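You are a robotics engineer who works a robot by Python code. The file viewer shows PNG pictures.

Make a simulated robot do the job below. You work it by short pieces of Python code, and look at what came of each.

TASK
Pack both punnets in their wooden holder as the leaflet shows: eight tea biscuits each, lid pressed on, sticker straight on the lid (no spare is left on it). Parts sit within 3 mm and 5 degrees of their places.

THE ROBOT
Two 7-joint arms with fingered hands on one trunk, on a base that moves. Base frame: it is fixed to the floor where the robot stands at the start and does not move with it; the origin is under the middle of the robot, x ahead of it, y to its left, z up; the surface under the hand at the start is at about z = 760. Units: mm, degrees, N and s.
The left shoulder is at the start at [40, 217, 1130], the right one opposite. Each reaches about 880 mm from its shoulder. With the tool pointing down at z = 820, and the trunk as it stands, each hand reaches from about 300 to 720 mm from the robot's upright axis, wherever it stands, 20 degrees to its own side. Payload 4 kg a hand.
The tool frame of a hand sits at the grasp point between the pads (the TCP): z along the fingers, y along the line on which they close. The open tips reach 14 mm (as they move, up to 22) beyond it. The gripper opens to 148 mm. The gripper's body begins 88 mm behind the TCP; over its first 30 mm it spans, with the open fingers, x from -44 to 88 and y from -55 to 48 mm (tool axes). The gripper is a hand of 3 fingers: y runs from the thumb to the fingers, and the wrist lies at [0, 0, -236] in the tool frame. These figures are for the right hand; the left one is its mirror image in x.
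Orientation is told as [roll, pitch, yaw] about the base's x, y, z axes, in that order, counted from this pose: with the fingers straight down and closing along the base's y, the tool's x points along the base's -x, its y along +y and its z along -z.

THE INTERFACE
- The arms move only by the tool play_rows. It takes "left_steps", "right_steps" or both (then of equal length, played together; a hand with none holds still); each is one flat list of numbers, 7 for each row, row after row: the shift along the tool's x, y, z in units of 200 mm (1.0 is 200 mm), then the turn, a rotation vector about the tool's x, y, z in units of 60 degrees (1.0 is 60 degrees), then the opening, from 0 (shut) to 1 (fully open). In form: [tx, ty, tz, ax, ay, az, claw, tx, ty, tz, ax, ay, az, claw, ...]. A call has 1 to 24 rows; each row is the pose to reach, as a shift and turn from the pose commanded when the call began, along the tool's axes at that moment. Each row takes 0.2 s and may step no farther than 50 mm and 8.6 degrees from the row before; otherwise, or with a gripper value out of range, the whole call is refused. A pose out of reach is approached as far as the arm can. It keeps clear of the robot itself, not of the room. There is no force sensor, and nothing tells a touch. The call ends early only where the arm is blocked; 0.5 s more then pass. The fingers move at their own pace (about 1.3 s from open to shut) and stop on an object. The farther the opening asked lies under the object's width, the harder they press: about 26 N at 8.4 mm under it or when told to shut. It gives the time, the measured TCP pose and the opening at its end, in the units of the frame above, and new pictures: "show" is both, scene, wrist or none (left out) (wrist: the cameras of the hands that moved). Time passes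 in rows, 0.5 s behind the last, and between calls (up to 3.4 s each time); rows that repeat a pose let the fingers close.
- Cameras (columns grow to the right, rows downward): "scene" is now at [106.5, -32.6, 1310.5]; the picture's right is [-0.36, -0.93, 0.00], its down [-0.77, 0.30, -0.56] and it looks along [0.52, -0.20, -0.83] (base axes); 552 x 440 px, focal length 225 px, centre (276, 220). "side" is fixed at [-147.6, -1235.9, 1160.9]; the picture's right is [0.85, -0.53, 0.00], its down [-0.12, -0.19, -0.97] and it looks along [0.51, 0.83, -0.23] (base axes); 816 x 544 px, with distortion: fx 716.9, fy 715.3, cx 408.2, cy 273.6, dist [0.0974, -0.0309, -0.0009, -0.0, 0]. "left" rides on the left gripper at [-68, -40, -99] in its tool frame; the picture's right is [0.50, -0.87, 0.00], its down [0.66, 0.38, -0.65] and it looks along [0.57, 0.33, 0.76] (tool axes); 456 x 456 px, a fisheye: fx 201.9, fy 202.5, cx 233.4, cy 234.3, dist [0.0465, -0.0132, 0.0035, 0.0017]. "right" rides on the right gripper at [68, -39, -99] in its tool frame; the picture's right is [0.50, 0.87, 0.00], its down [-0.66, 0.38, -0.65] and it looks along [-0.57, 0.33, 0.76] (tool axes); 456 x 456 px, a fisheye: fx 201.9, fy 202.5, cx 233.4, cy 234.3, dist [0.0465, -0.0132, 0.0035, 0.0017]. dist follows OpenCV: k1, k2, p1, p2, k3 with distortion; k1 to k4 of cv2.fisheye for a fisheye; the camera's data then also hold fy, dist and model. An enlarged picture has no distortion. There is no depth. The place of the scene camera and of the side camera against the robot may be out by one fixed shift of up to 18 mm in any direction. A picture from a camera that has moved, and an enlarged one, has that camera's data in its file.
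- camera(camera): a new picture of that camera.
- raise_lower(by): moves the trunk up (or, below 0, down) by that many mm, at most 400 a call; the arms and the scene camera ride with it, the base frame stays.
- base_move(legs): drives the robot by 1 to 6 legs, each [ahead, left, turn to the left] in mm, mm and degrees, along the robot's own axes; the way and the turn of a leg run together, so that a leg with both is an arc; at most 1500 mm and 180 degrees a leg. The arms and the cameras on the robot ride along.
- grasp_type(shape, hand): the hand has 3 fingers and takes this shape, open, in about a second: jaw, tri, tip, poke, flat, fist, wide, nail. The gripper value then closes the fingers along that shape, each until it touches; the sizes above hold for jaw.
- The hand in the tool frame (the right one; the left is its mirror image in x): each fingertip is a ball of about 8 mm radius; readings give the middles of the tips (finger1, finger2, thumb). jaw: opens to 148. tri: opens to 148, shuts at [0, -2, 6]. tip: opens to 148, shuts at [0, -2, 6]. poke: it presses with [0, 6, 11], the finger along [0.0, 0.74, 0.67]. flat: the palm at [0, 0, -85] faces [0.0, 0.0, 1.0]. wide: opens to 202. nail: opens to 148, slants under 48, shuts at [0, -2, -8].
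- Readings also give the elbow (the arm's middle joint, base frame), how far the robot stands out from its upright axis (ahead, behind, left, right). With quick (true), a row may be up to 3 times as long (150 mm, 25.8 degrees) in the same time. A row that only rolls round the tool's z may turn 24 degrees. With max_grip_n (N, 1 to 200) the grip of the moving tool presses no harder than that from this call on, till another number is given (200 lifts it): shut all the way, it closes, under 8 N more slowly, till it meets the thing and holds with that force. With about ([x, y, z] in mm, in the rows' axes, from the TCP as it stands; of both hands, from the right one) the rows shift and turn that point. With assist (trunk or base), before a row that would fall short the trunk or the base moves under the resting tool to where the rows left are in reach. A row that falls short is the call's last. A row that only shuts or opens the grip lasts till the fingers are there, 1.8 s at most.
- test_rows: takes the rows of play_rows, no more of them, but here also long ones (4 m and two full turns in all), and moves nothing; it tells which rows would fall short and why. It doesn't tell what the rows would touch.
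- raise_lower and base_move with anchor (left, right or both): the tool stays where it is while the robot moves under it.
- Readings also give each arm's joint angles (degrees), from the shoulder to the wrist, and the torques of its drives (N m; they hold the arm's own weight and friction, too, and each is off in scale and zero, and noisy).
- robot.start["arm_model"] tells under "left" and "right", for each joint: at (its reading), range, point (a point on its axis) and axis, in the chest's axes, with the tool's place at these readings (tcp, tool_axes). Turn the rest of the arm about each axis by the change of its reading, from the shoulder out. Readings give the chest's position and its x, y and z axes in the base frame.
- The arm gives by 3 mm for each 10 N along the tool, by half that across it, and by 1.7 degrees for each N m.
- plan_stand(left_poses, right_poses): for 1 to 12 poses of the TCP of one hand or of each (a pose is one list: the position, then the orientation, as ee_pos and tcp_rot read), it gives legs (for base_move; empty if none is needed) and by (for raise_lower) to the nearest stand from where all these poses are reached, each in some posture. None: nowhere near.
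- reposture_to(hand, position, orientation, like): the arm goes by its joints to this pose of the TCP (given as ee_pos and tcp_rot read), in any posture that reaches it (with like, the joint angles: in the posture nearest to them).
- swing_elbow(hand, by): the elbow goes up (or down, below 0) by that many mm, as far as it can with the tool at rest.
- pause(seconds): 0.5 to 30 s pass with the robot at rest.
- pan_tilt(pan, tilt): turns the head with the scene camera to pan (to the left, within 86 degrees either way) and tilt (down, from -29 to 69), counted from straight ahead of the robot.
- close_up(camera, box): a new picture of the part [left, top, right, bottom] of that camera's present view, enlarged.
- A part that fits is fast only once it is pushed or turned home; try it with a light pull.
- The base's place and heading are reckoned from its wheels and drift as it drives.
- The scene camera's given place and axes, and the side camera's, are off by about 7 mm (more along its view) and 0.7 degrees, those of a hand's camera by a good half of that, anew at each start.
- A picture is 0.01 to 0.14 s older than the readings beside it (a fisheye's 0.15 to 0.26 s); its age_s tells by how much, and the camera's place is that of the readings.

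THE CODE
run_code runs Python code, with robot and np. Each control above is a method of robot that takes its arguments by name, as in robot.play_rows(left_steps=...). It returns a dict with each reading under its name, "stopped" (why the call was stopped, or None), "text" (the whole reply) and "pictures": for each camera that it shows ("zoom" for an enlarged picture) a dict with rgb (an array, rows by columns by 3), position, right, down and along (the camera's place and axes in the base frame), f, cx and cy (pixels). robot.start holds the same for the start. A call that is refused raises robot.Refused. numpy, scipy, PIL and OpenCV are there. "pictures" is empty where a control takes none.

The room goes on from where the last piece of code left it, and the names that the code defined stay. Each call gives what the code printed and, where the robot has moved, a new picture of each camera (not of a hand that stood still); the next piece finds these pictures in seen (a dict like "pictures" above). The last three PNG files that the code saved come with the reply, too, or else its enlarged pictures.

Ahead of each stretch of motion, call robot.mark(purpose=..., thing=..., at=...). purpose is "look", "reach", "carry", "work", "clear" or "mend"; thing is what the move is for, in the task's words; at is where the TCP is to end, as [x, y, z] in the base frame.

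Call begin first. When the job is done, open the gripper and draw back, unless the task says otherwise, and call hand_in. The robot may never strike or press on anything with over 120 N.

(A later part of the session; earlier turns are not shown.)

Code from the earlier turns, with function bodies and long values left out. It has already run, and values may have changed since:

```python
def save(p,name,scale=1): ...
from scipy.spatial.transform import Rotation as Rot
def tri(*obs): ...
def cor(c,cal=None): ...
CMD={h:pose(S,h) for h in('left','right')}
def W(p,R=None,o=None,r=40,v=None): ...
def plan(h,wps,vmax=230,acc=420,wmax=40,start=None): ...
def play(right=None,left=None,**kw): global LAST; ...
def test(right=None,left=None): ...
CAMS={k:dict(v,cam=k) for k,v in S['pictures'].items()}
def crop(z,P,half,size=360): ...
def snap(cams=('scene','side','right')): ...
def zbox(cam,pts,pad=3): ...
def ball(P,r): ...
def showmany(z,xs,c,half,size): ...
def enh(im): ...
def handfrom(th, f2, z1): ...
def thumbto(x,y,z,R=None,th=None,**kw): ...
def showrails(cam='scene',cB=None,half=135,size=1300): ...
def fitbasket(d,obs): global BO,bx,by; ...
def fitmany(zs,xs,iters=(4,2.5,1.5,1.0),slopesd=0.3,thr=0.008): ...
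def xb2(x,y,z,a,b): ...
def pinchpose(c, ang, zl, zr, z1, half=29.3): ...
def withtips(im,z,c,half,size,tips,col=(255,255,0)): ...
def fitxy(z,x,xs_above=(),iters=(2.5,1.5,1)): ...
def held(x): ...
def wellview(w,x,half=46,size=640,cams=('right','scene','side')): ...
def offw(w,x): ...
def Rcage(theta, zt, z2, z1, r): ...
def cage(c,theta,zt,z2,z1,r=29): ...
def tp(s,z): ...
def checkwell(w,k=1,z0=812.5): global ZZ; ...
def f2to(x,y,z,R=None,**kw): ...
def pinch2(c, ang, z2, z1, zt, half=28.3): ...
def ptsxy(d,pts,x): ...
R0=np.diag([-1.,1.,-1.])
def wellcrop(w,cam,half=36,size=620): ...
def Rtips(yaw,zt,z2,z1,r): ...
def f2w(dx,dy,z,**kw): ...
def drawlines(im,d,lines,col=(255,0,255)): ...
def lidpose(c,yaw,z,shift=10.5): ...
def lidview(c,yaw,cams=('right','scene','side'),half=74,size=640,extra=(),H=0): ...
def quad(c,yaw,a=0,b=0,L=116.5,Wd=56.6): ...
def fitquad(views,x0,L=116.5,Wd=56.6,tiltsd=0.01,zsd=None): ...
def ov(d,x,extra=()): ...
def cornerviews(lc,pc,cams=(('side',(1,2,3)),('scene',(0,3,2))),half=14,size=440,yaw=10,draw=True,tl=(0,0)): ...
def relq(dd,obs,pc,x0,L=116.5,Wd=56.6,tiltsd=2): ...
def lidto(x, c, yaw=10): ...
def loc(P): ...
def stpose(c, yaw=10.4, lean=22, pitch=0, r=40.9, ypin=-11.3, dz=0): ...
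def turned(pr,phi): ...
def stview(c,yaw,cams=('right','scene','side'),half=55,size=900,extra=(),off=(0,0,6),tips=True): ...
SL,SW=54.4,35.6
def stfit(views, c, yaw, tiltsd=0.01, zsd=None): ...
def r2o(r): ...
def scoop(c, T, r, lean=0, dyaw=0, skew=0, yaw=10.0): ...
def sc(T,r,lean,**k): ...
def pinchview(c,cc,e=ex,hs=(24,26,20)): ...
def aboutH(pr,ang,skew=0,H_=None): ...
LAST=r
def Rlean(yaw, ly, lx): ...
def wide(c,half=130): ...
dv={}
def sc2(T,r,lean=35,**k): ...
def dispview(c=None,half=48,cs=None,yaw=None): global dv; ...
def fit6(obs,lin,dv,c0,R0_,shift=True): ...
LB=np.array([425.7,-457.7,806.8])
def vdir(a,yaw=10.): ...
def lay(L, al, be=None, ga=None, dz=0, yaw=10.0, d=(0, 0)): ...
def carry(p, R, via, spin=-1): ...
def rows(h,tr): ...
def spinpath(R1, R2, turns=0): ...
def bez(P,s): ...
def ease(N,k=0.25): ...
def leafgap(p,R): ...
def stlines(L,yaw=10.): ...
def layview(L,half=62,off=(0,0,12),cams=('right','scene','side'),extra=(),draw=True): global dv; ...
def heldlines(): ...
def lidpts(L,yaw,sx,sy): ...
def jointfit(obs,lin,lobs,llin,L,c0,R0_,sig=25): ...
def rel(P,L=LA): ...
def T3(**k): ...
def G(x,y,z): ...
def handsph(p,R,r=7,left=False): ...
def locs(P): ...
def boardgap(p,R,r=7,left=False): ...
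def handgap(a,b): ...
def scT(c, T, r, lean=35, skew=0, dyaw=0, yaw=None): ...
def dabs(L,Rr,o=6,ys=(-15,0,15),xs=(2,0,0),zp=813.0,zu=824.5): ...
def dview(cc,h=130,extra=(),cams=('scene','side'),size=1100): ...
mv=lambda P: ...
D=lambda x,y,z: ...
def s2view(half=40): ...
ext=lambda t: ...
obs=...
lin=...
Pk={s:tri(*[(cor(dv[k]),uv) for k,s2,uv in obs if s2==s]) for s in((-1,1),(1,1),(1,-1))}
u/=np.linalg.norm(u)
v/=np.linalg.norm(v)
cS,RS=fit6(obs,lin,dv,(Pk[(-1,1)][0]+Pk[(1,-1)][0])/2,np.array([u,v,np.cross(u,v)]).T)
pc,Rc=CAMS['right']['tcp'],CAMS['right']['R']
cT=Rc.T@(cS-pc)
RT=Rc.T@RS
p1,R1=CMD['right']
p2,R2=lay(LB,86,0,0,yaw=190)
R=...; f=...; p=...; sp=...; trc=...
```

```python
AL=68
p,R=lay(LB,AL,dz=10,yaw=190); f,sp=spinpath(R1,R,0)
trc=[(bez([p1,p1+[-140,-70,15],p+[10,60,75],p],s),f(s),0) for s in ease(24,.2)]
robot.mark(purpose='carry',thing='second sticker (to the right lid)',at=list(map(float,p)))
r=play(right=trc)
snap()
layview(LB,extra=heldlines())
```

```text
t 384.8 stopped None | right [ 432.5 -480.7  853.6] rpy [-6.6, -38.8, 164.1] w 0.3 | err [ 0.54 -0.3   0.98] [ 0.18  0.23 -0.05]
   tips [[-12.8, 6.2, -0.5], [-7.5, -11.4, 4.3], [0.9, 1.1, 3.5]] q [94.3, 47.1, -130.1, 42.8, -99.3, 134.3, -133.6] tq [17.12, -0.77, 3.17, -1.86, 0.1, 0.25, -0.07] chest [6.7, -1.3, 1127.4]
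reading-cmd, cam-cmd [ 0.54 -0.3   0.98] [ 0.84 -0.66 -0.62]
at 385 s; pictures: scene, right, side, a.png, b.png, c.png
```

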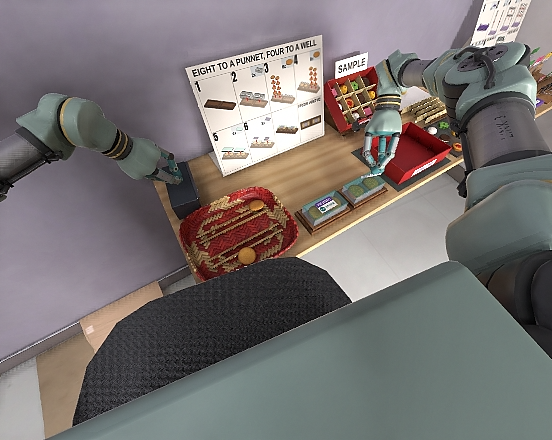

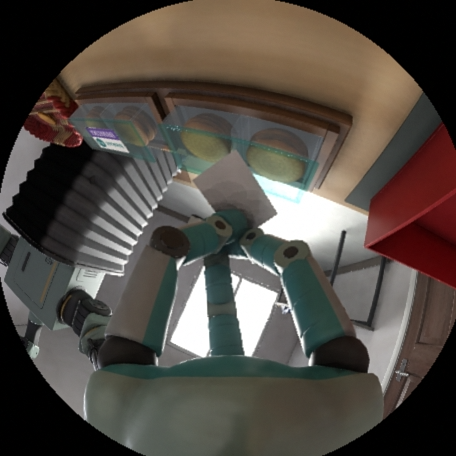

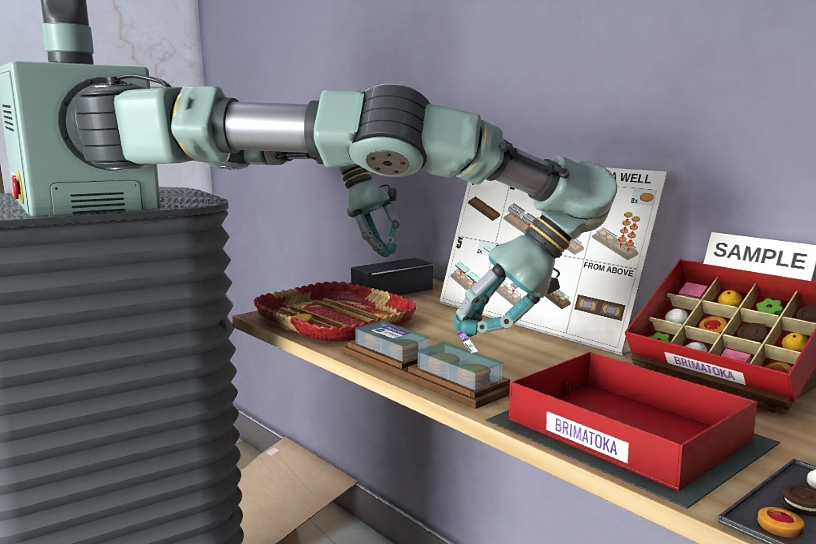

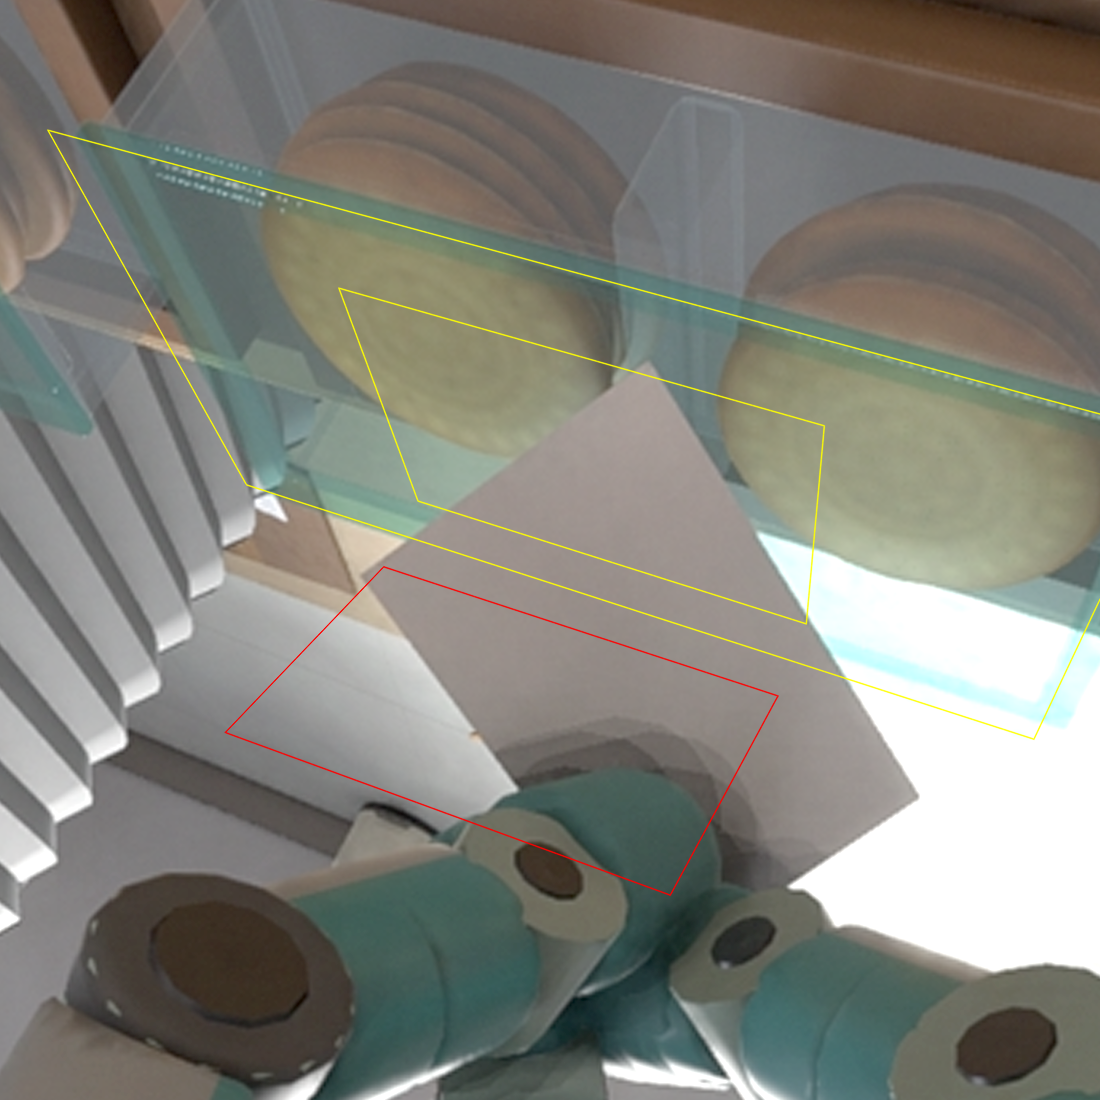

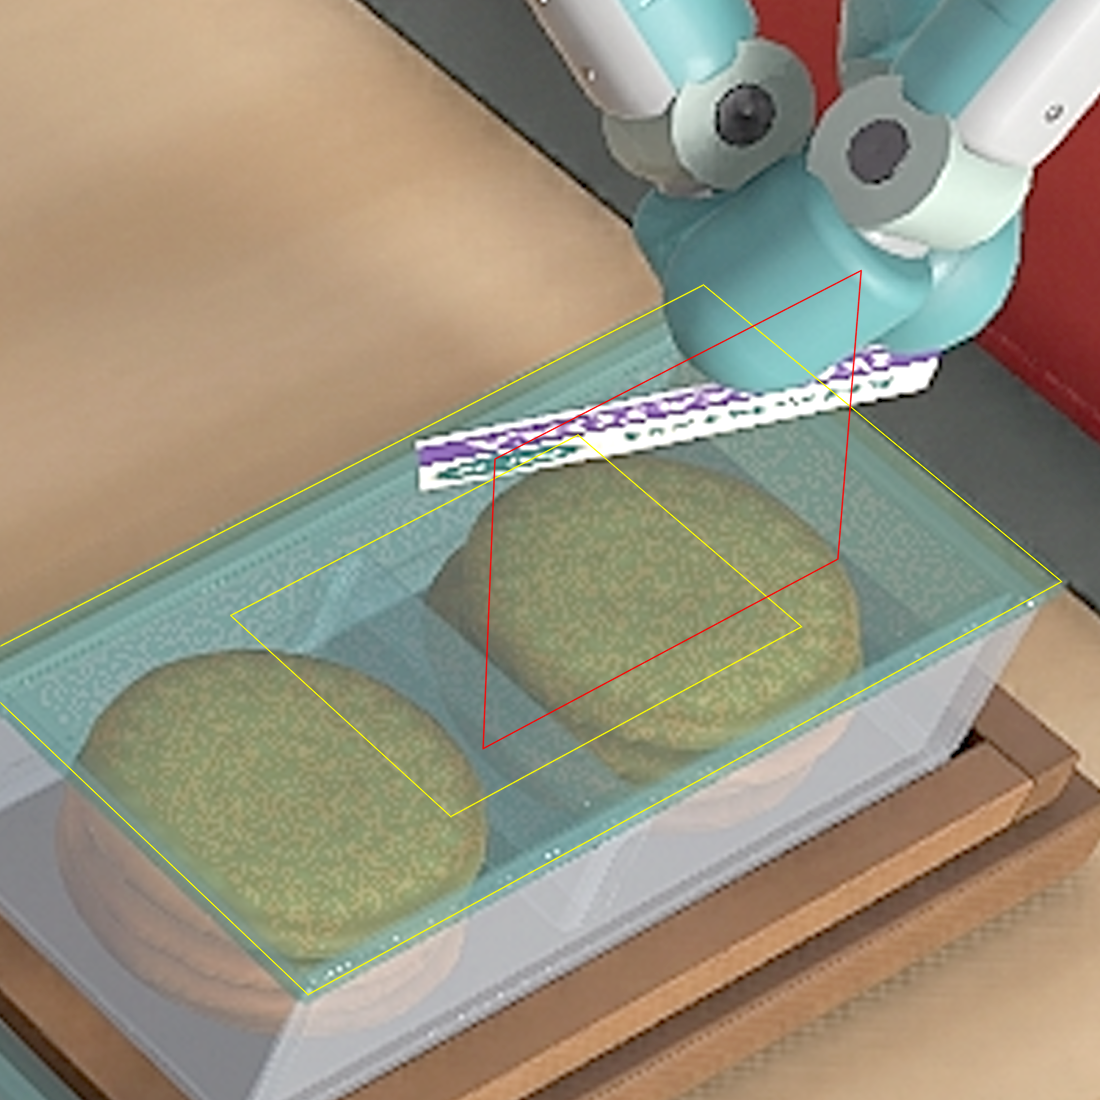

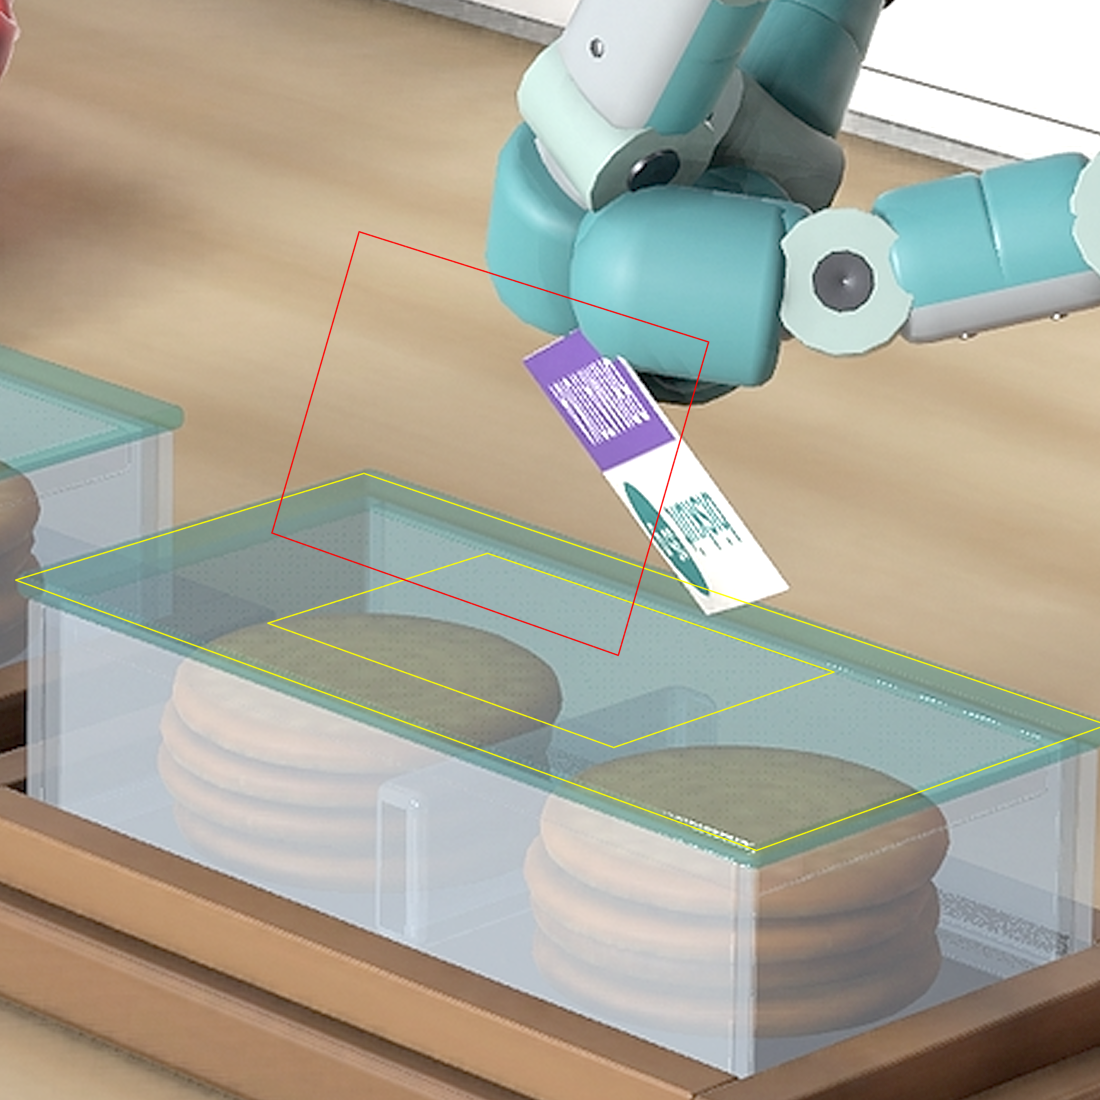

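```python
obs=[('scene',(1,1),(419,491)),('scene',(-1,1),(932,388)),('scene',(1,-1),(415,441)),
     ('side',(1,1),(709,614)),('side',(-1,1),(790,588)),('side',(1,-1),(524,361)),('side',(1,None),(603,470)),('side',(-1,None),(675,440)),
     ('right',(-1,1),(919,797)),('right',(1,1),(650,362)),('right',(1,-1),(361,575))]
lin=[('right',(-1,1),(-1,-1),(787,887)),('right',(1,-1),(-1,-1),(517,790))]
lobs=[('scene',(-1,1),(307,995)),('scene',(-1,-1),(1058,583)),('side',(-1,1),(17,577)),('side',(1,1),(367,470)),('side',(-1,-1),(757,846)),('right',(1,1),(80,130)),('right',(-1,-1),(1067,729))]
P3={s:tri(*[(cor(dv[k]),uv) for k,s2,uv in obs if s2==s and k!='right'])[0] for s in((-1,1),(1,1),(1,-1))}
u=P3[(1,1)]-P3[(-1,1)]; v=P3[(1,1)]-P3[(1,-1)]; print(np.linalg.norm(u),np.linalg.norm(v)); u/=np.linalg.norm(u); v-=u*(u@v); v/=np.linalg.norm(v)
cS,RS=jointfit(obs,lin,lobs,[],LB,(P3[(-1,1)]+P3[(1,-1)])/2,np.array([u,v,np.cross(u,v)]).T)
for nm,s in(('TL',(-1,1)),('TR',(1,1)),('BR',(1,-1)),('BL',(-1,-1))): print(nm,rel(cS+RS@[s[0]*SL/2,s[1]*SW/2,0],LB))
pC,RC=CMD['right']; cT2,RT2=cT.copy(),RT.copy()
cT=RC.T@(cS-pC); RT=RC.T@RS
print('in tool',cT,RT,'change',np.degrees(Rot.from_matrix(RT@RT2.T).as_rotvec()))
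print('tips in sticker frame',(np.array(LAST['right_fingertips'])-cT)@RT)
print('tcp in sticker frame',-cT@RT,'tool z in sticker frame',RT[2])
for nm,d in(('f1',[.866,.5,0]),('f2',[-.866,.5,0]),('th',[0,-1,0]),('cam',[.866,-.5,0])): print(nm,np.array(d)@RT)
cc=pC+[0,0,-10]
dvB=dict(dv)
for cam,n in zip(('right','scene','side'),'abc'):
    z=zbox(cam,ball(cc,45),3); d=crop(z,cc,32,1000); save(enh(d['rgb']).copy(),n+'.png')
```

```text
54.697911358999995 35.5627989191531
res [ 1.2 -0.4  0.8  1.   0.7 -0.2 -0.4 -0.8 -1.2 -1.2 -0.9 -0.7  0.4  0.3  0.7 -1.2  1.3  0.  -2.  -1.   0.5 -1.5 -0.   2.4 -1.5  0.2 -1.2 -0.6  0.4  1.1 -0.3
  1.1  1.2  1.4 -0.8  0.5 -0.9  3.5  1.2  0.  -0.3  0.   0.1 -0.   0.3] vb -1.9570726643775107 lid dyaw 0.10999914569708803 shifts ['right', 'scene', 'side'] [29.61  0.48 -6.76  0.37  3.03 -0.12]
TL [-10.26 -45.31  22.39]
TR [20.3  -5.46  1.48]
BR [11.19 15.75 28.58]
BL [-19.37 -24.1   49.49]
in tool [ 8.46 -4.81 19.92] [[ 0.38  0.86 -0.34]
 [-0.88  0.45  0.15]
 [ 0.29  0.24  0.93]] change [ 3.58 60.79 19.74]
tips in sticker frame [[-23.68 -18.16 -10.01]
 [ -4.82 -20.44 -10.06]
 [-12.79  -7.75 -11.75]]
tcp in sticker frame [-13.18  -9.87 -14.86] tool z in sticker frame [0.29 0.24 0.93]
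f1 [-0.11  0.97 -0.22]
f2 [-0.77 -0.52  0.37]
th [ 0.88 -0.45 -0.15]
cam [ 0.77  0.52 -0.37]
at 385 s; pictures: a.png, b.png, c.png
```

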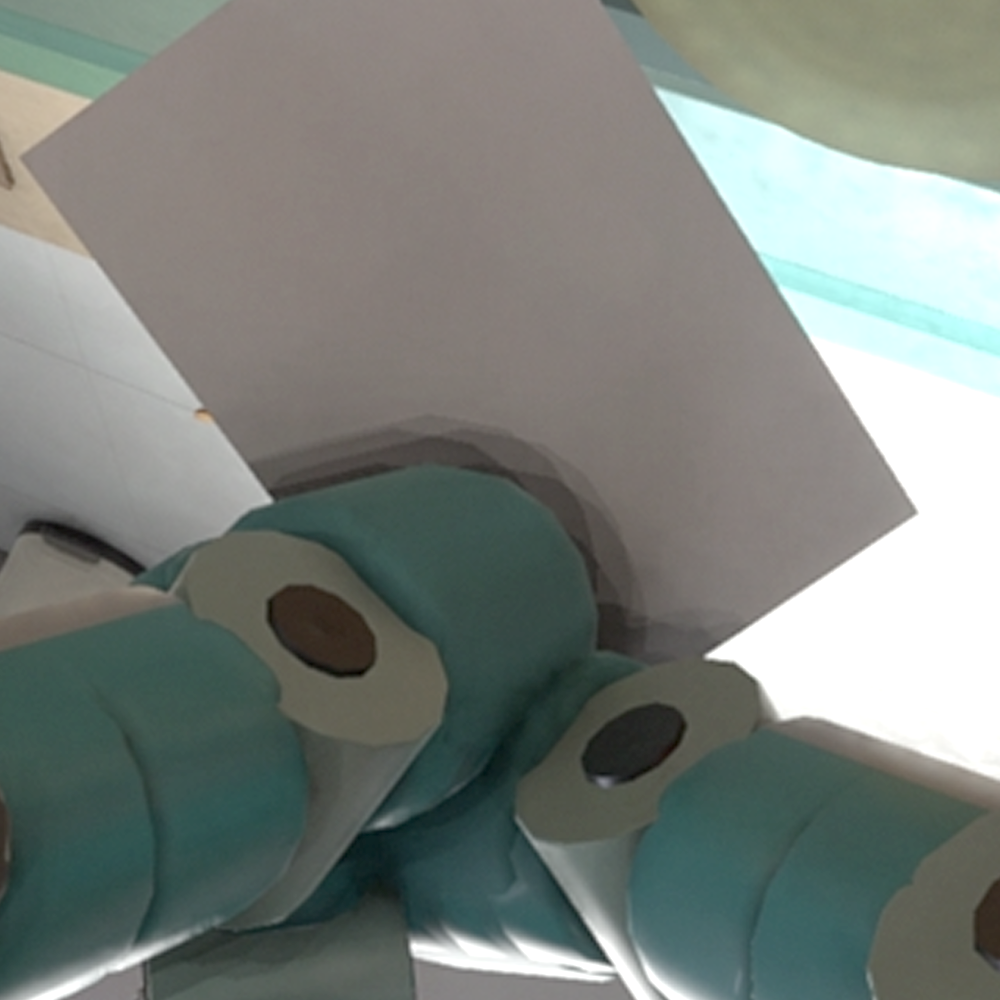

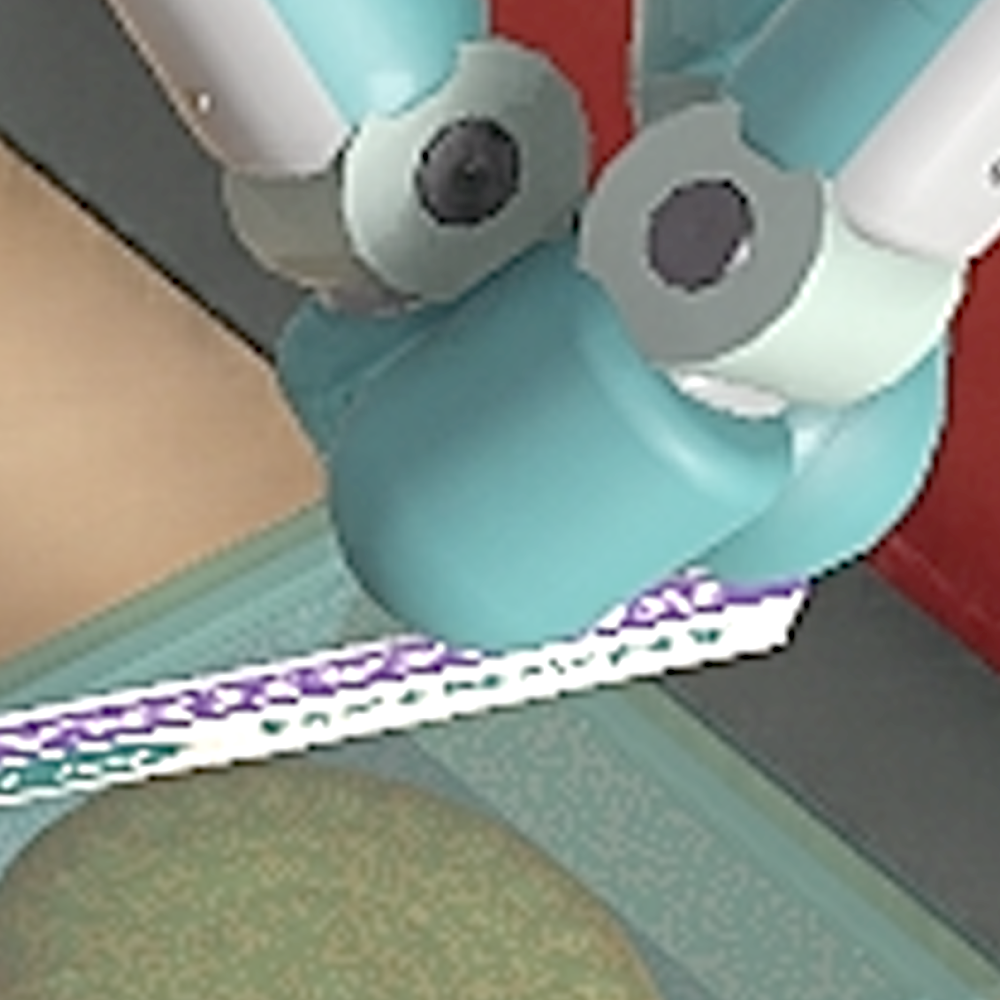

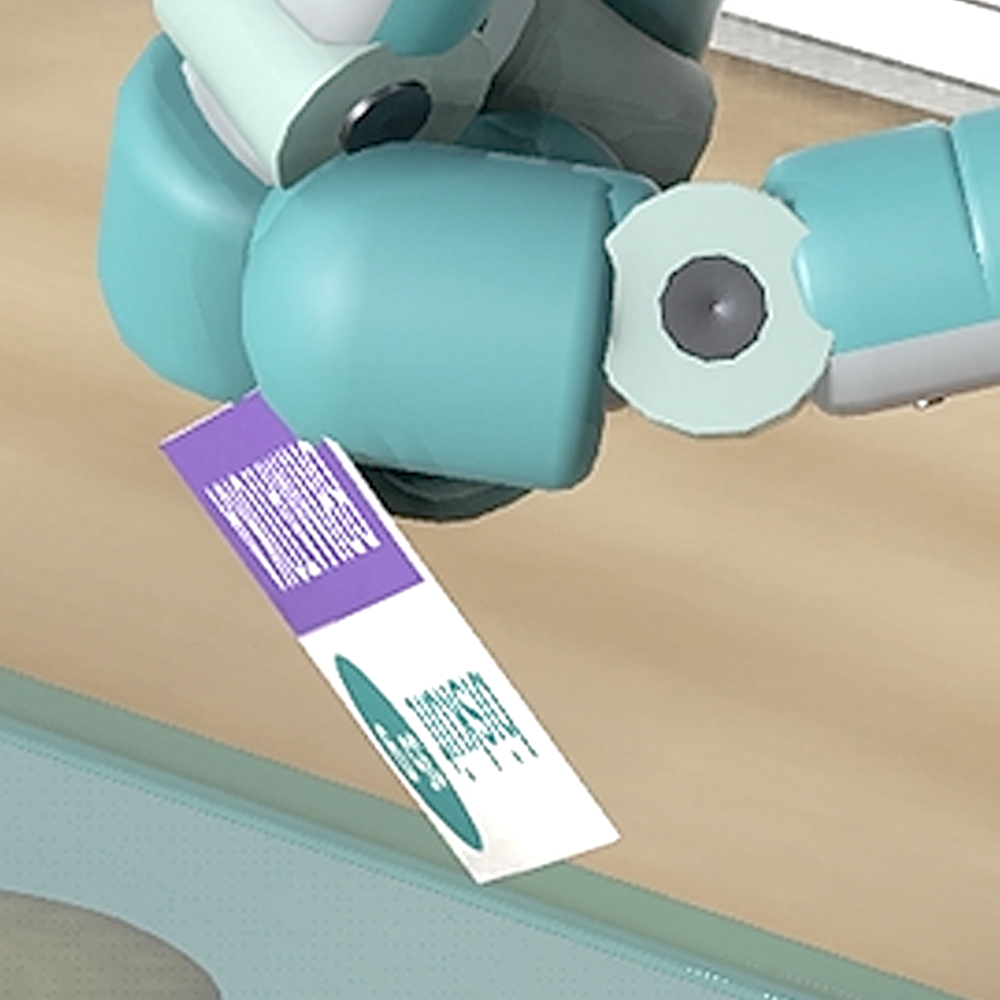

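```python
p,R=CMD['right']
tr=[(p+[0,0,z],R,0) for z in(1,3,5.5,8,10.5,13,14.5,15)]
robot.mark(purpose='mend',thing='second sticker (turned over in the fingers)',at=list(map(float,tr[-1][0])))
r=play(right=tr)
snap()
layview(LB,off=(0,0,25),extra=heldlines())
```

```text
t 387.5 stopped None | right [ 432.6 -480.6  867.5] rpy [-6.6, -38.8, 164.1] w 0.3 | err [ 0.64 -0.2  -0.12] [ 0.18  0.23 -0.05]
   tips [[-11.5, 5.8, 0.6], [-9.3, -10.3, 4.8], [-0.3, 0.7, 4.1]] q [96.6, 47.6, -131.2, 44.1, -100.1, 136.0, -134.0] tq [17.34, -1.32, 3.26, -1.85, 0.09, 0.25, -0.09] chest [6.7, -1.4, 1127.4]
reading-cmd, cam-cmd [ 0.64 -0.2  -0.12] [-1.44 -1.11 -0.65]
at 388 s; pictures: scene, right, side, a.png, b.png, c.png
```

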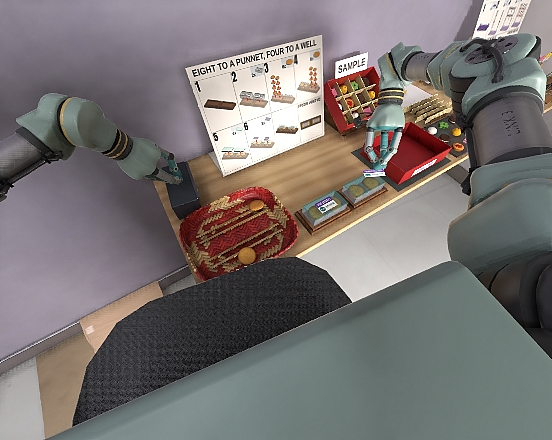

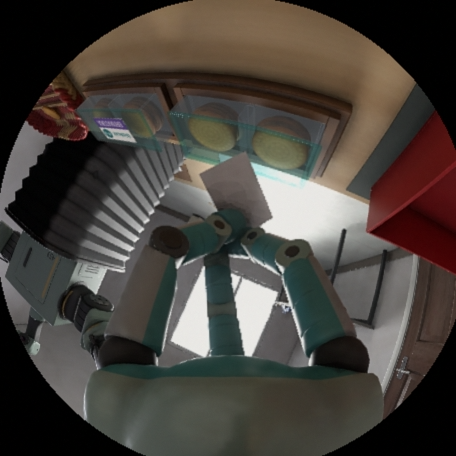

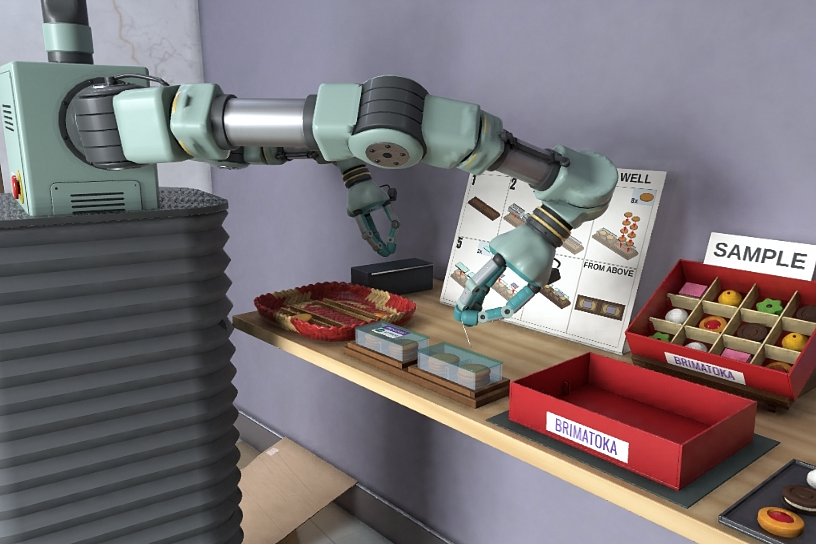

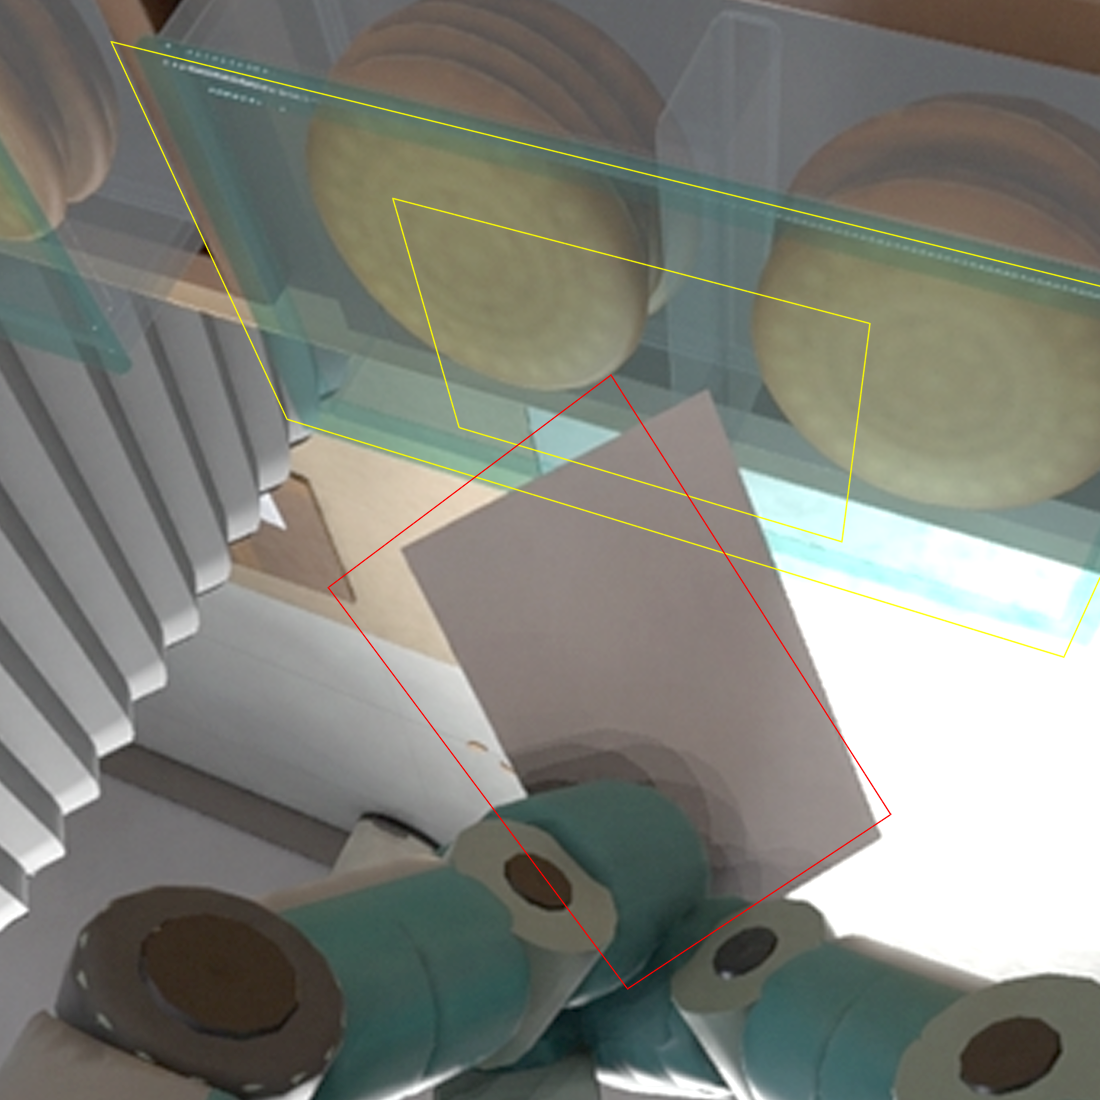

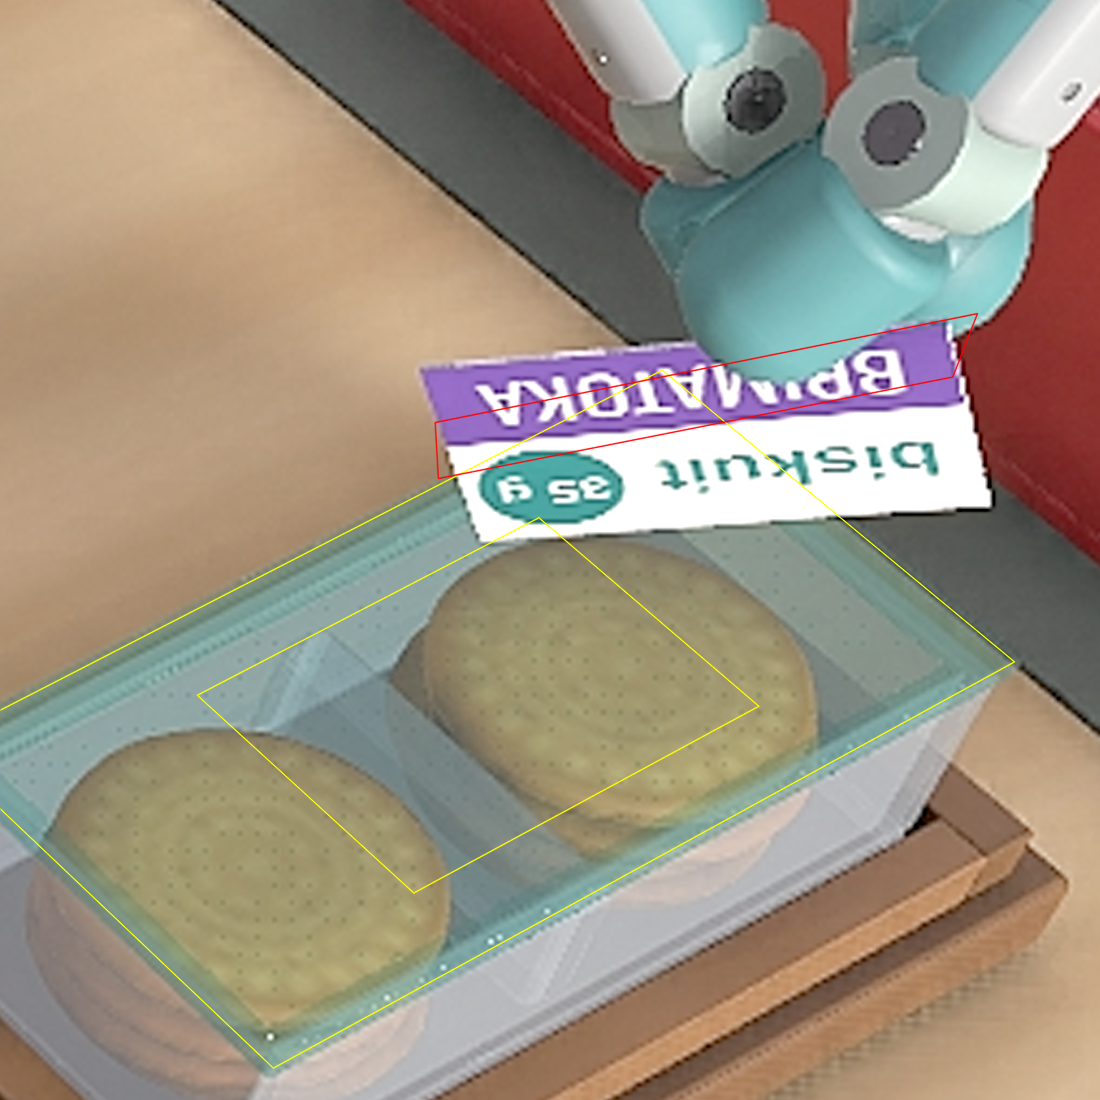

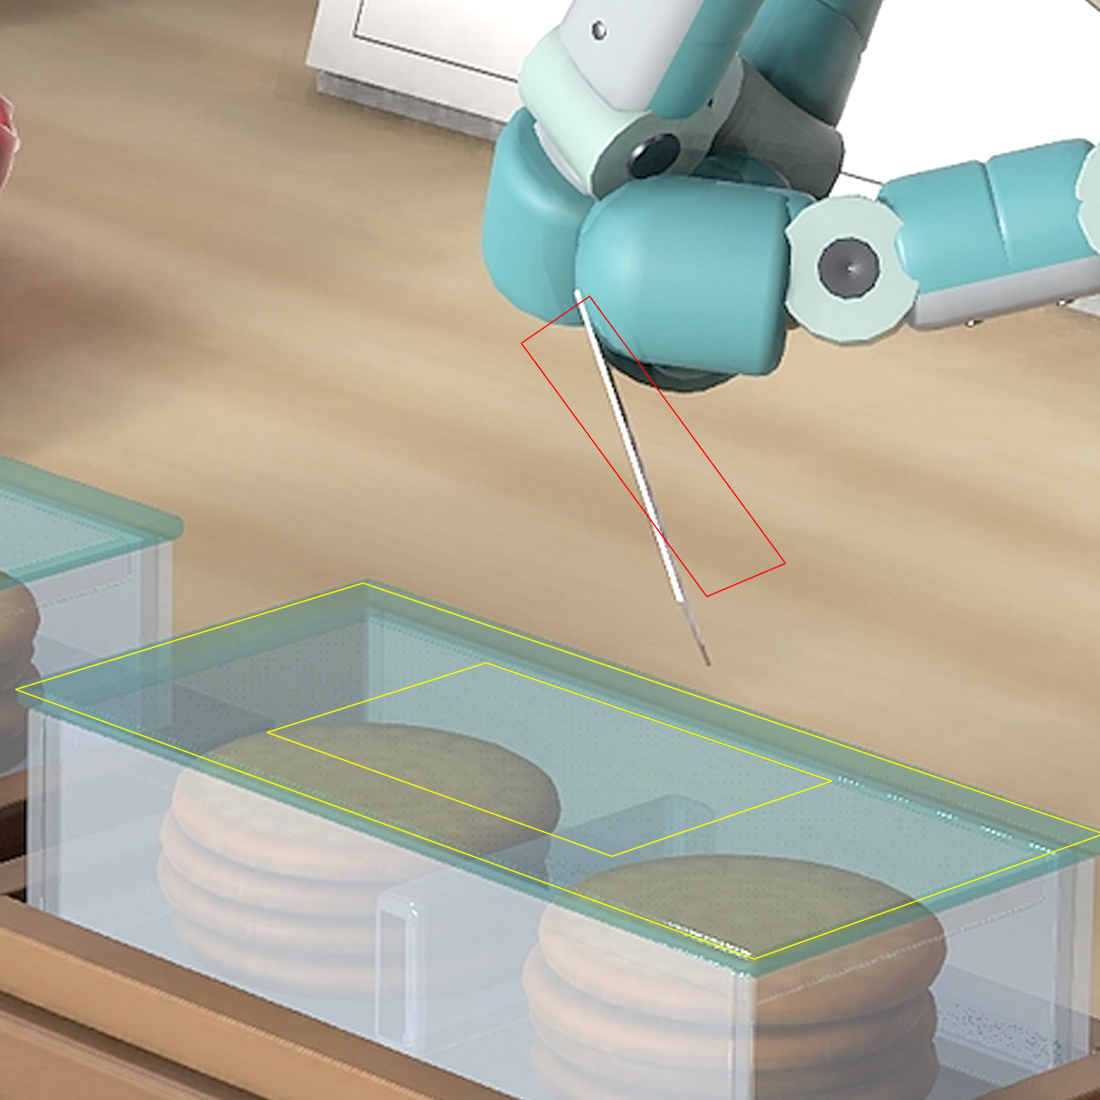

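```python
obs=[('scene',(1,1),(482,541)),('scene',(-1,1),(993,505)),('scene',(1,-1),(419,367)),('scene',(-1,-1),(946,321)),('scene',(1,None),(446,446)),('scene',(-1,None),(964,404)),
     ('side',(1,1),(709,665)),('side',(-1,1),(682,601)),('side',(-1,-1),(577,291)),
     ('right',(-1,1),(881,836)),('right',(1,1),(708,391)),('right',(1,-1),(401,549))]
lin=[('right',(-1,1),(-1,-1),(786,893)),('right',(1,-1),(-1,-1),(526,797))]
lobs=[('scene',(-1,1),(272,1068)),('scene',(-1,-1),(1011,662)),('side',(-1,1),(17,687)),('side',(1,1),(367,579)),('side',(-1,-1),(755,955)),('right',(1,1),(140,42)),('right',(-1,-1),(1088,645))]
cS,RS=jointfit(obs,lin,lobs,[],LB,cS+[0,0,12],RS)
for nm,s in(('TL',(-1,1)),('TR',(1,1)),('BR',(1,-1)),('BL',(-1,-1))): print(nm,rel(cS+RS@[s[0]*SL/2,s[1]*SW/2,0],LB))
pC,RC=CMD['right']; cT3,RT3=cT.copy(),RT.copy()
cT=RC.T@(cS-pC); RT=RC.T@RS
print('RS',RS,'in tool',cT,RT,'change',np.degrees(Rot.from_matrix(RT@RT3.T).as_rotvec()))
print('tips in sticker frame',(np.array(LAST['right_fingertips'])-cT)@RT)
print('tcp in sticker frame',-cT@RT,'tool z in sticker frame',RT[2],'up in sticker frame',RS[2])
for nm,d in(('f1',[.866,.5,0]),('f2',[-.866,.5,0]),('th',[0,-1,0]),('cam',[.866,-.5,0])): print(nm,np.array(d)@RT)
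# true joint places of the right digits
print('f1 joint',tri((cor(dv['side']),(848,268))  ,(cor(dv['scene']),(1040,120)))[0]-cS)
print(CMD['left'])
```

```text
res [-1.9 -2.9 -0.2 -4.7 -0.1  2.9  3.3  1.2 -0.3  0.5  2.9 -1.1 -0.2 -1.1 -3.9  0.2  1.2 -1.3 -3.2 -1.7 -1.6 -1.2  2.6 -1.3 -1.4  3.4 -1.9  2.3 -1.6  1.8  1.1
  0.4 -0.   0.9  1.8  0.8 -1.   1.5  0.8  5.3  1.   0.2 -0.3  0.3  0.2 -0.1  0.3] vb -1.8714400268532632 lid dyaw 0.1037847053903673 shifts ['right', 'scene', 'side'] [25.79  3.99 -8.08  6.33  4.88 -1.52]
TL [-23.85 -40.79  34.61]
TR [ 14.75 -10.65  10.93]
BR [19.13  7.53 41.22]
BL [-19.47 -22.61  64.9 ]
RS [[ 0.6  -0.03 -0.8 ]
 [ 0.67 -0.52  0.53]
 [-0.44 -0.85 -0.29]] in tool [ 8.71 -1.58 22.67] [[ 0.58  0.62 -0.53]
 [-0.79  0.58 -0.2 ]
 [ 0.18  0.53  0.83]] change [ 14.13 -12.56  16.81]
tips in sticker frame [[-21.66 -20.02  -8.95]
 [ -6.84 -25.7   -3.49]
 [-10.47 -14.17 -11.  ]]
tcp in sticker frame [-10.49 -16.58 -14.4 ] tool z in sticker frame [0.18 0.53 0.83] up in sticker frame [-0.44 -0.85 -0.29]
f1 [ 0.11  0.82 -0.56]
f2 [-0.9  -0.25  0.36]
th [ 0.79 -0.58  0.2 ]
cam [ 0.9   0.25 -0.36]
f1 joint [  3.32 -30.96  31.4 ]
(array([600.77,  47.83, 859.  ]), array([[-0.67, -0.72,  0.17],
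       [-0.71,  0.56, -0.42],
       [ 0.21, -0.4 , -0.89]]))
at 388 s; pictures: none, as the robot has not moved
```

```python
snap()
layview(LB,off=(0,0,25),extra=heldlines())
print({k:CAMS[k].get('age_s') for k in CAMS})
```

```text
reading-cmd, cam-cmd [ 0.64 -0.2  -0.12] [-1.44 -1.11 -0.65]
{'scene': 0.023, 'right': 0.179, 'left': 0.159, 'side': 0.114}
at 388 s; pictures: a.png, b.png, c.png
```

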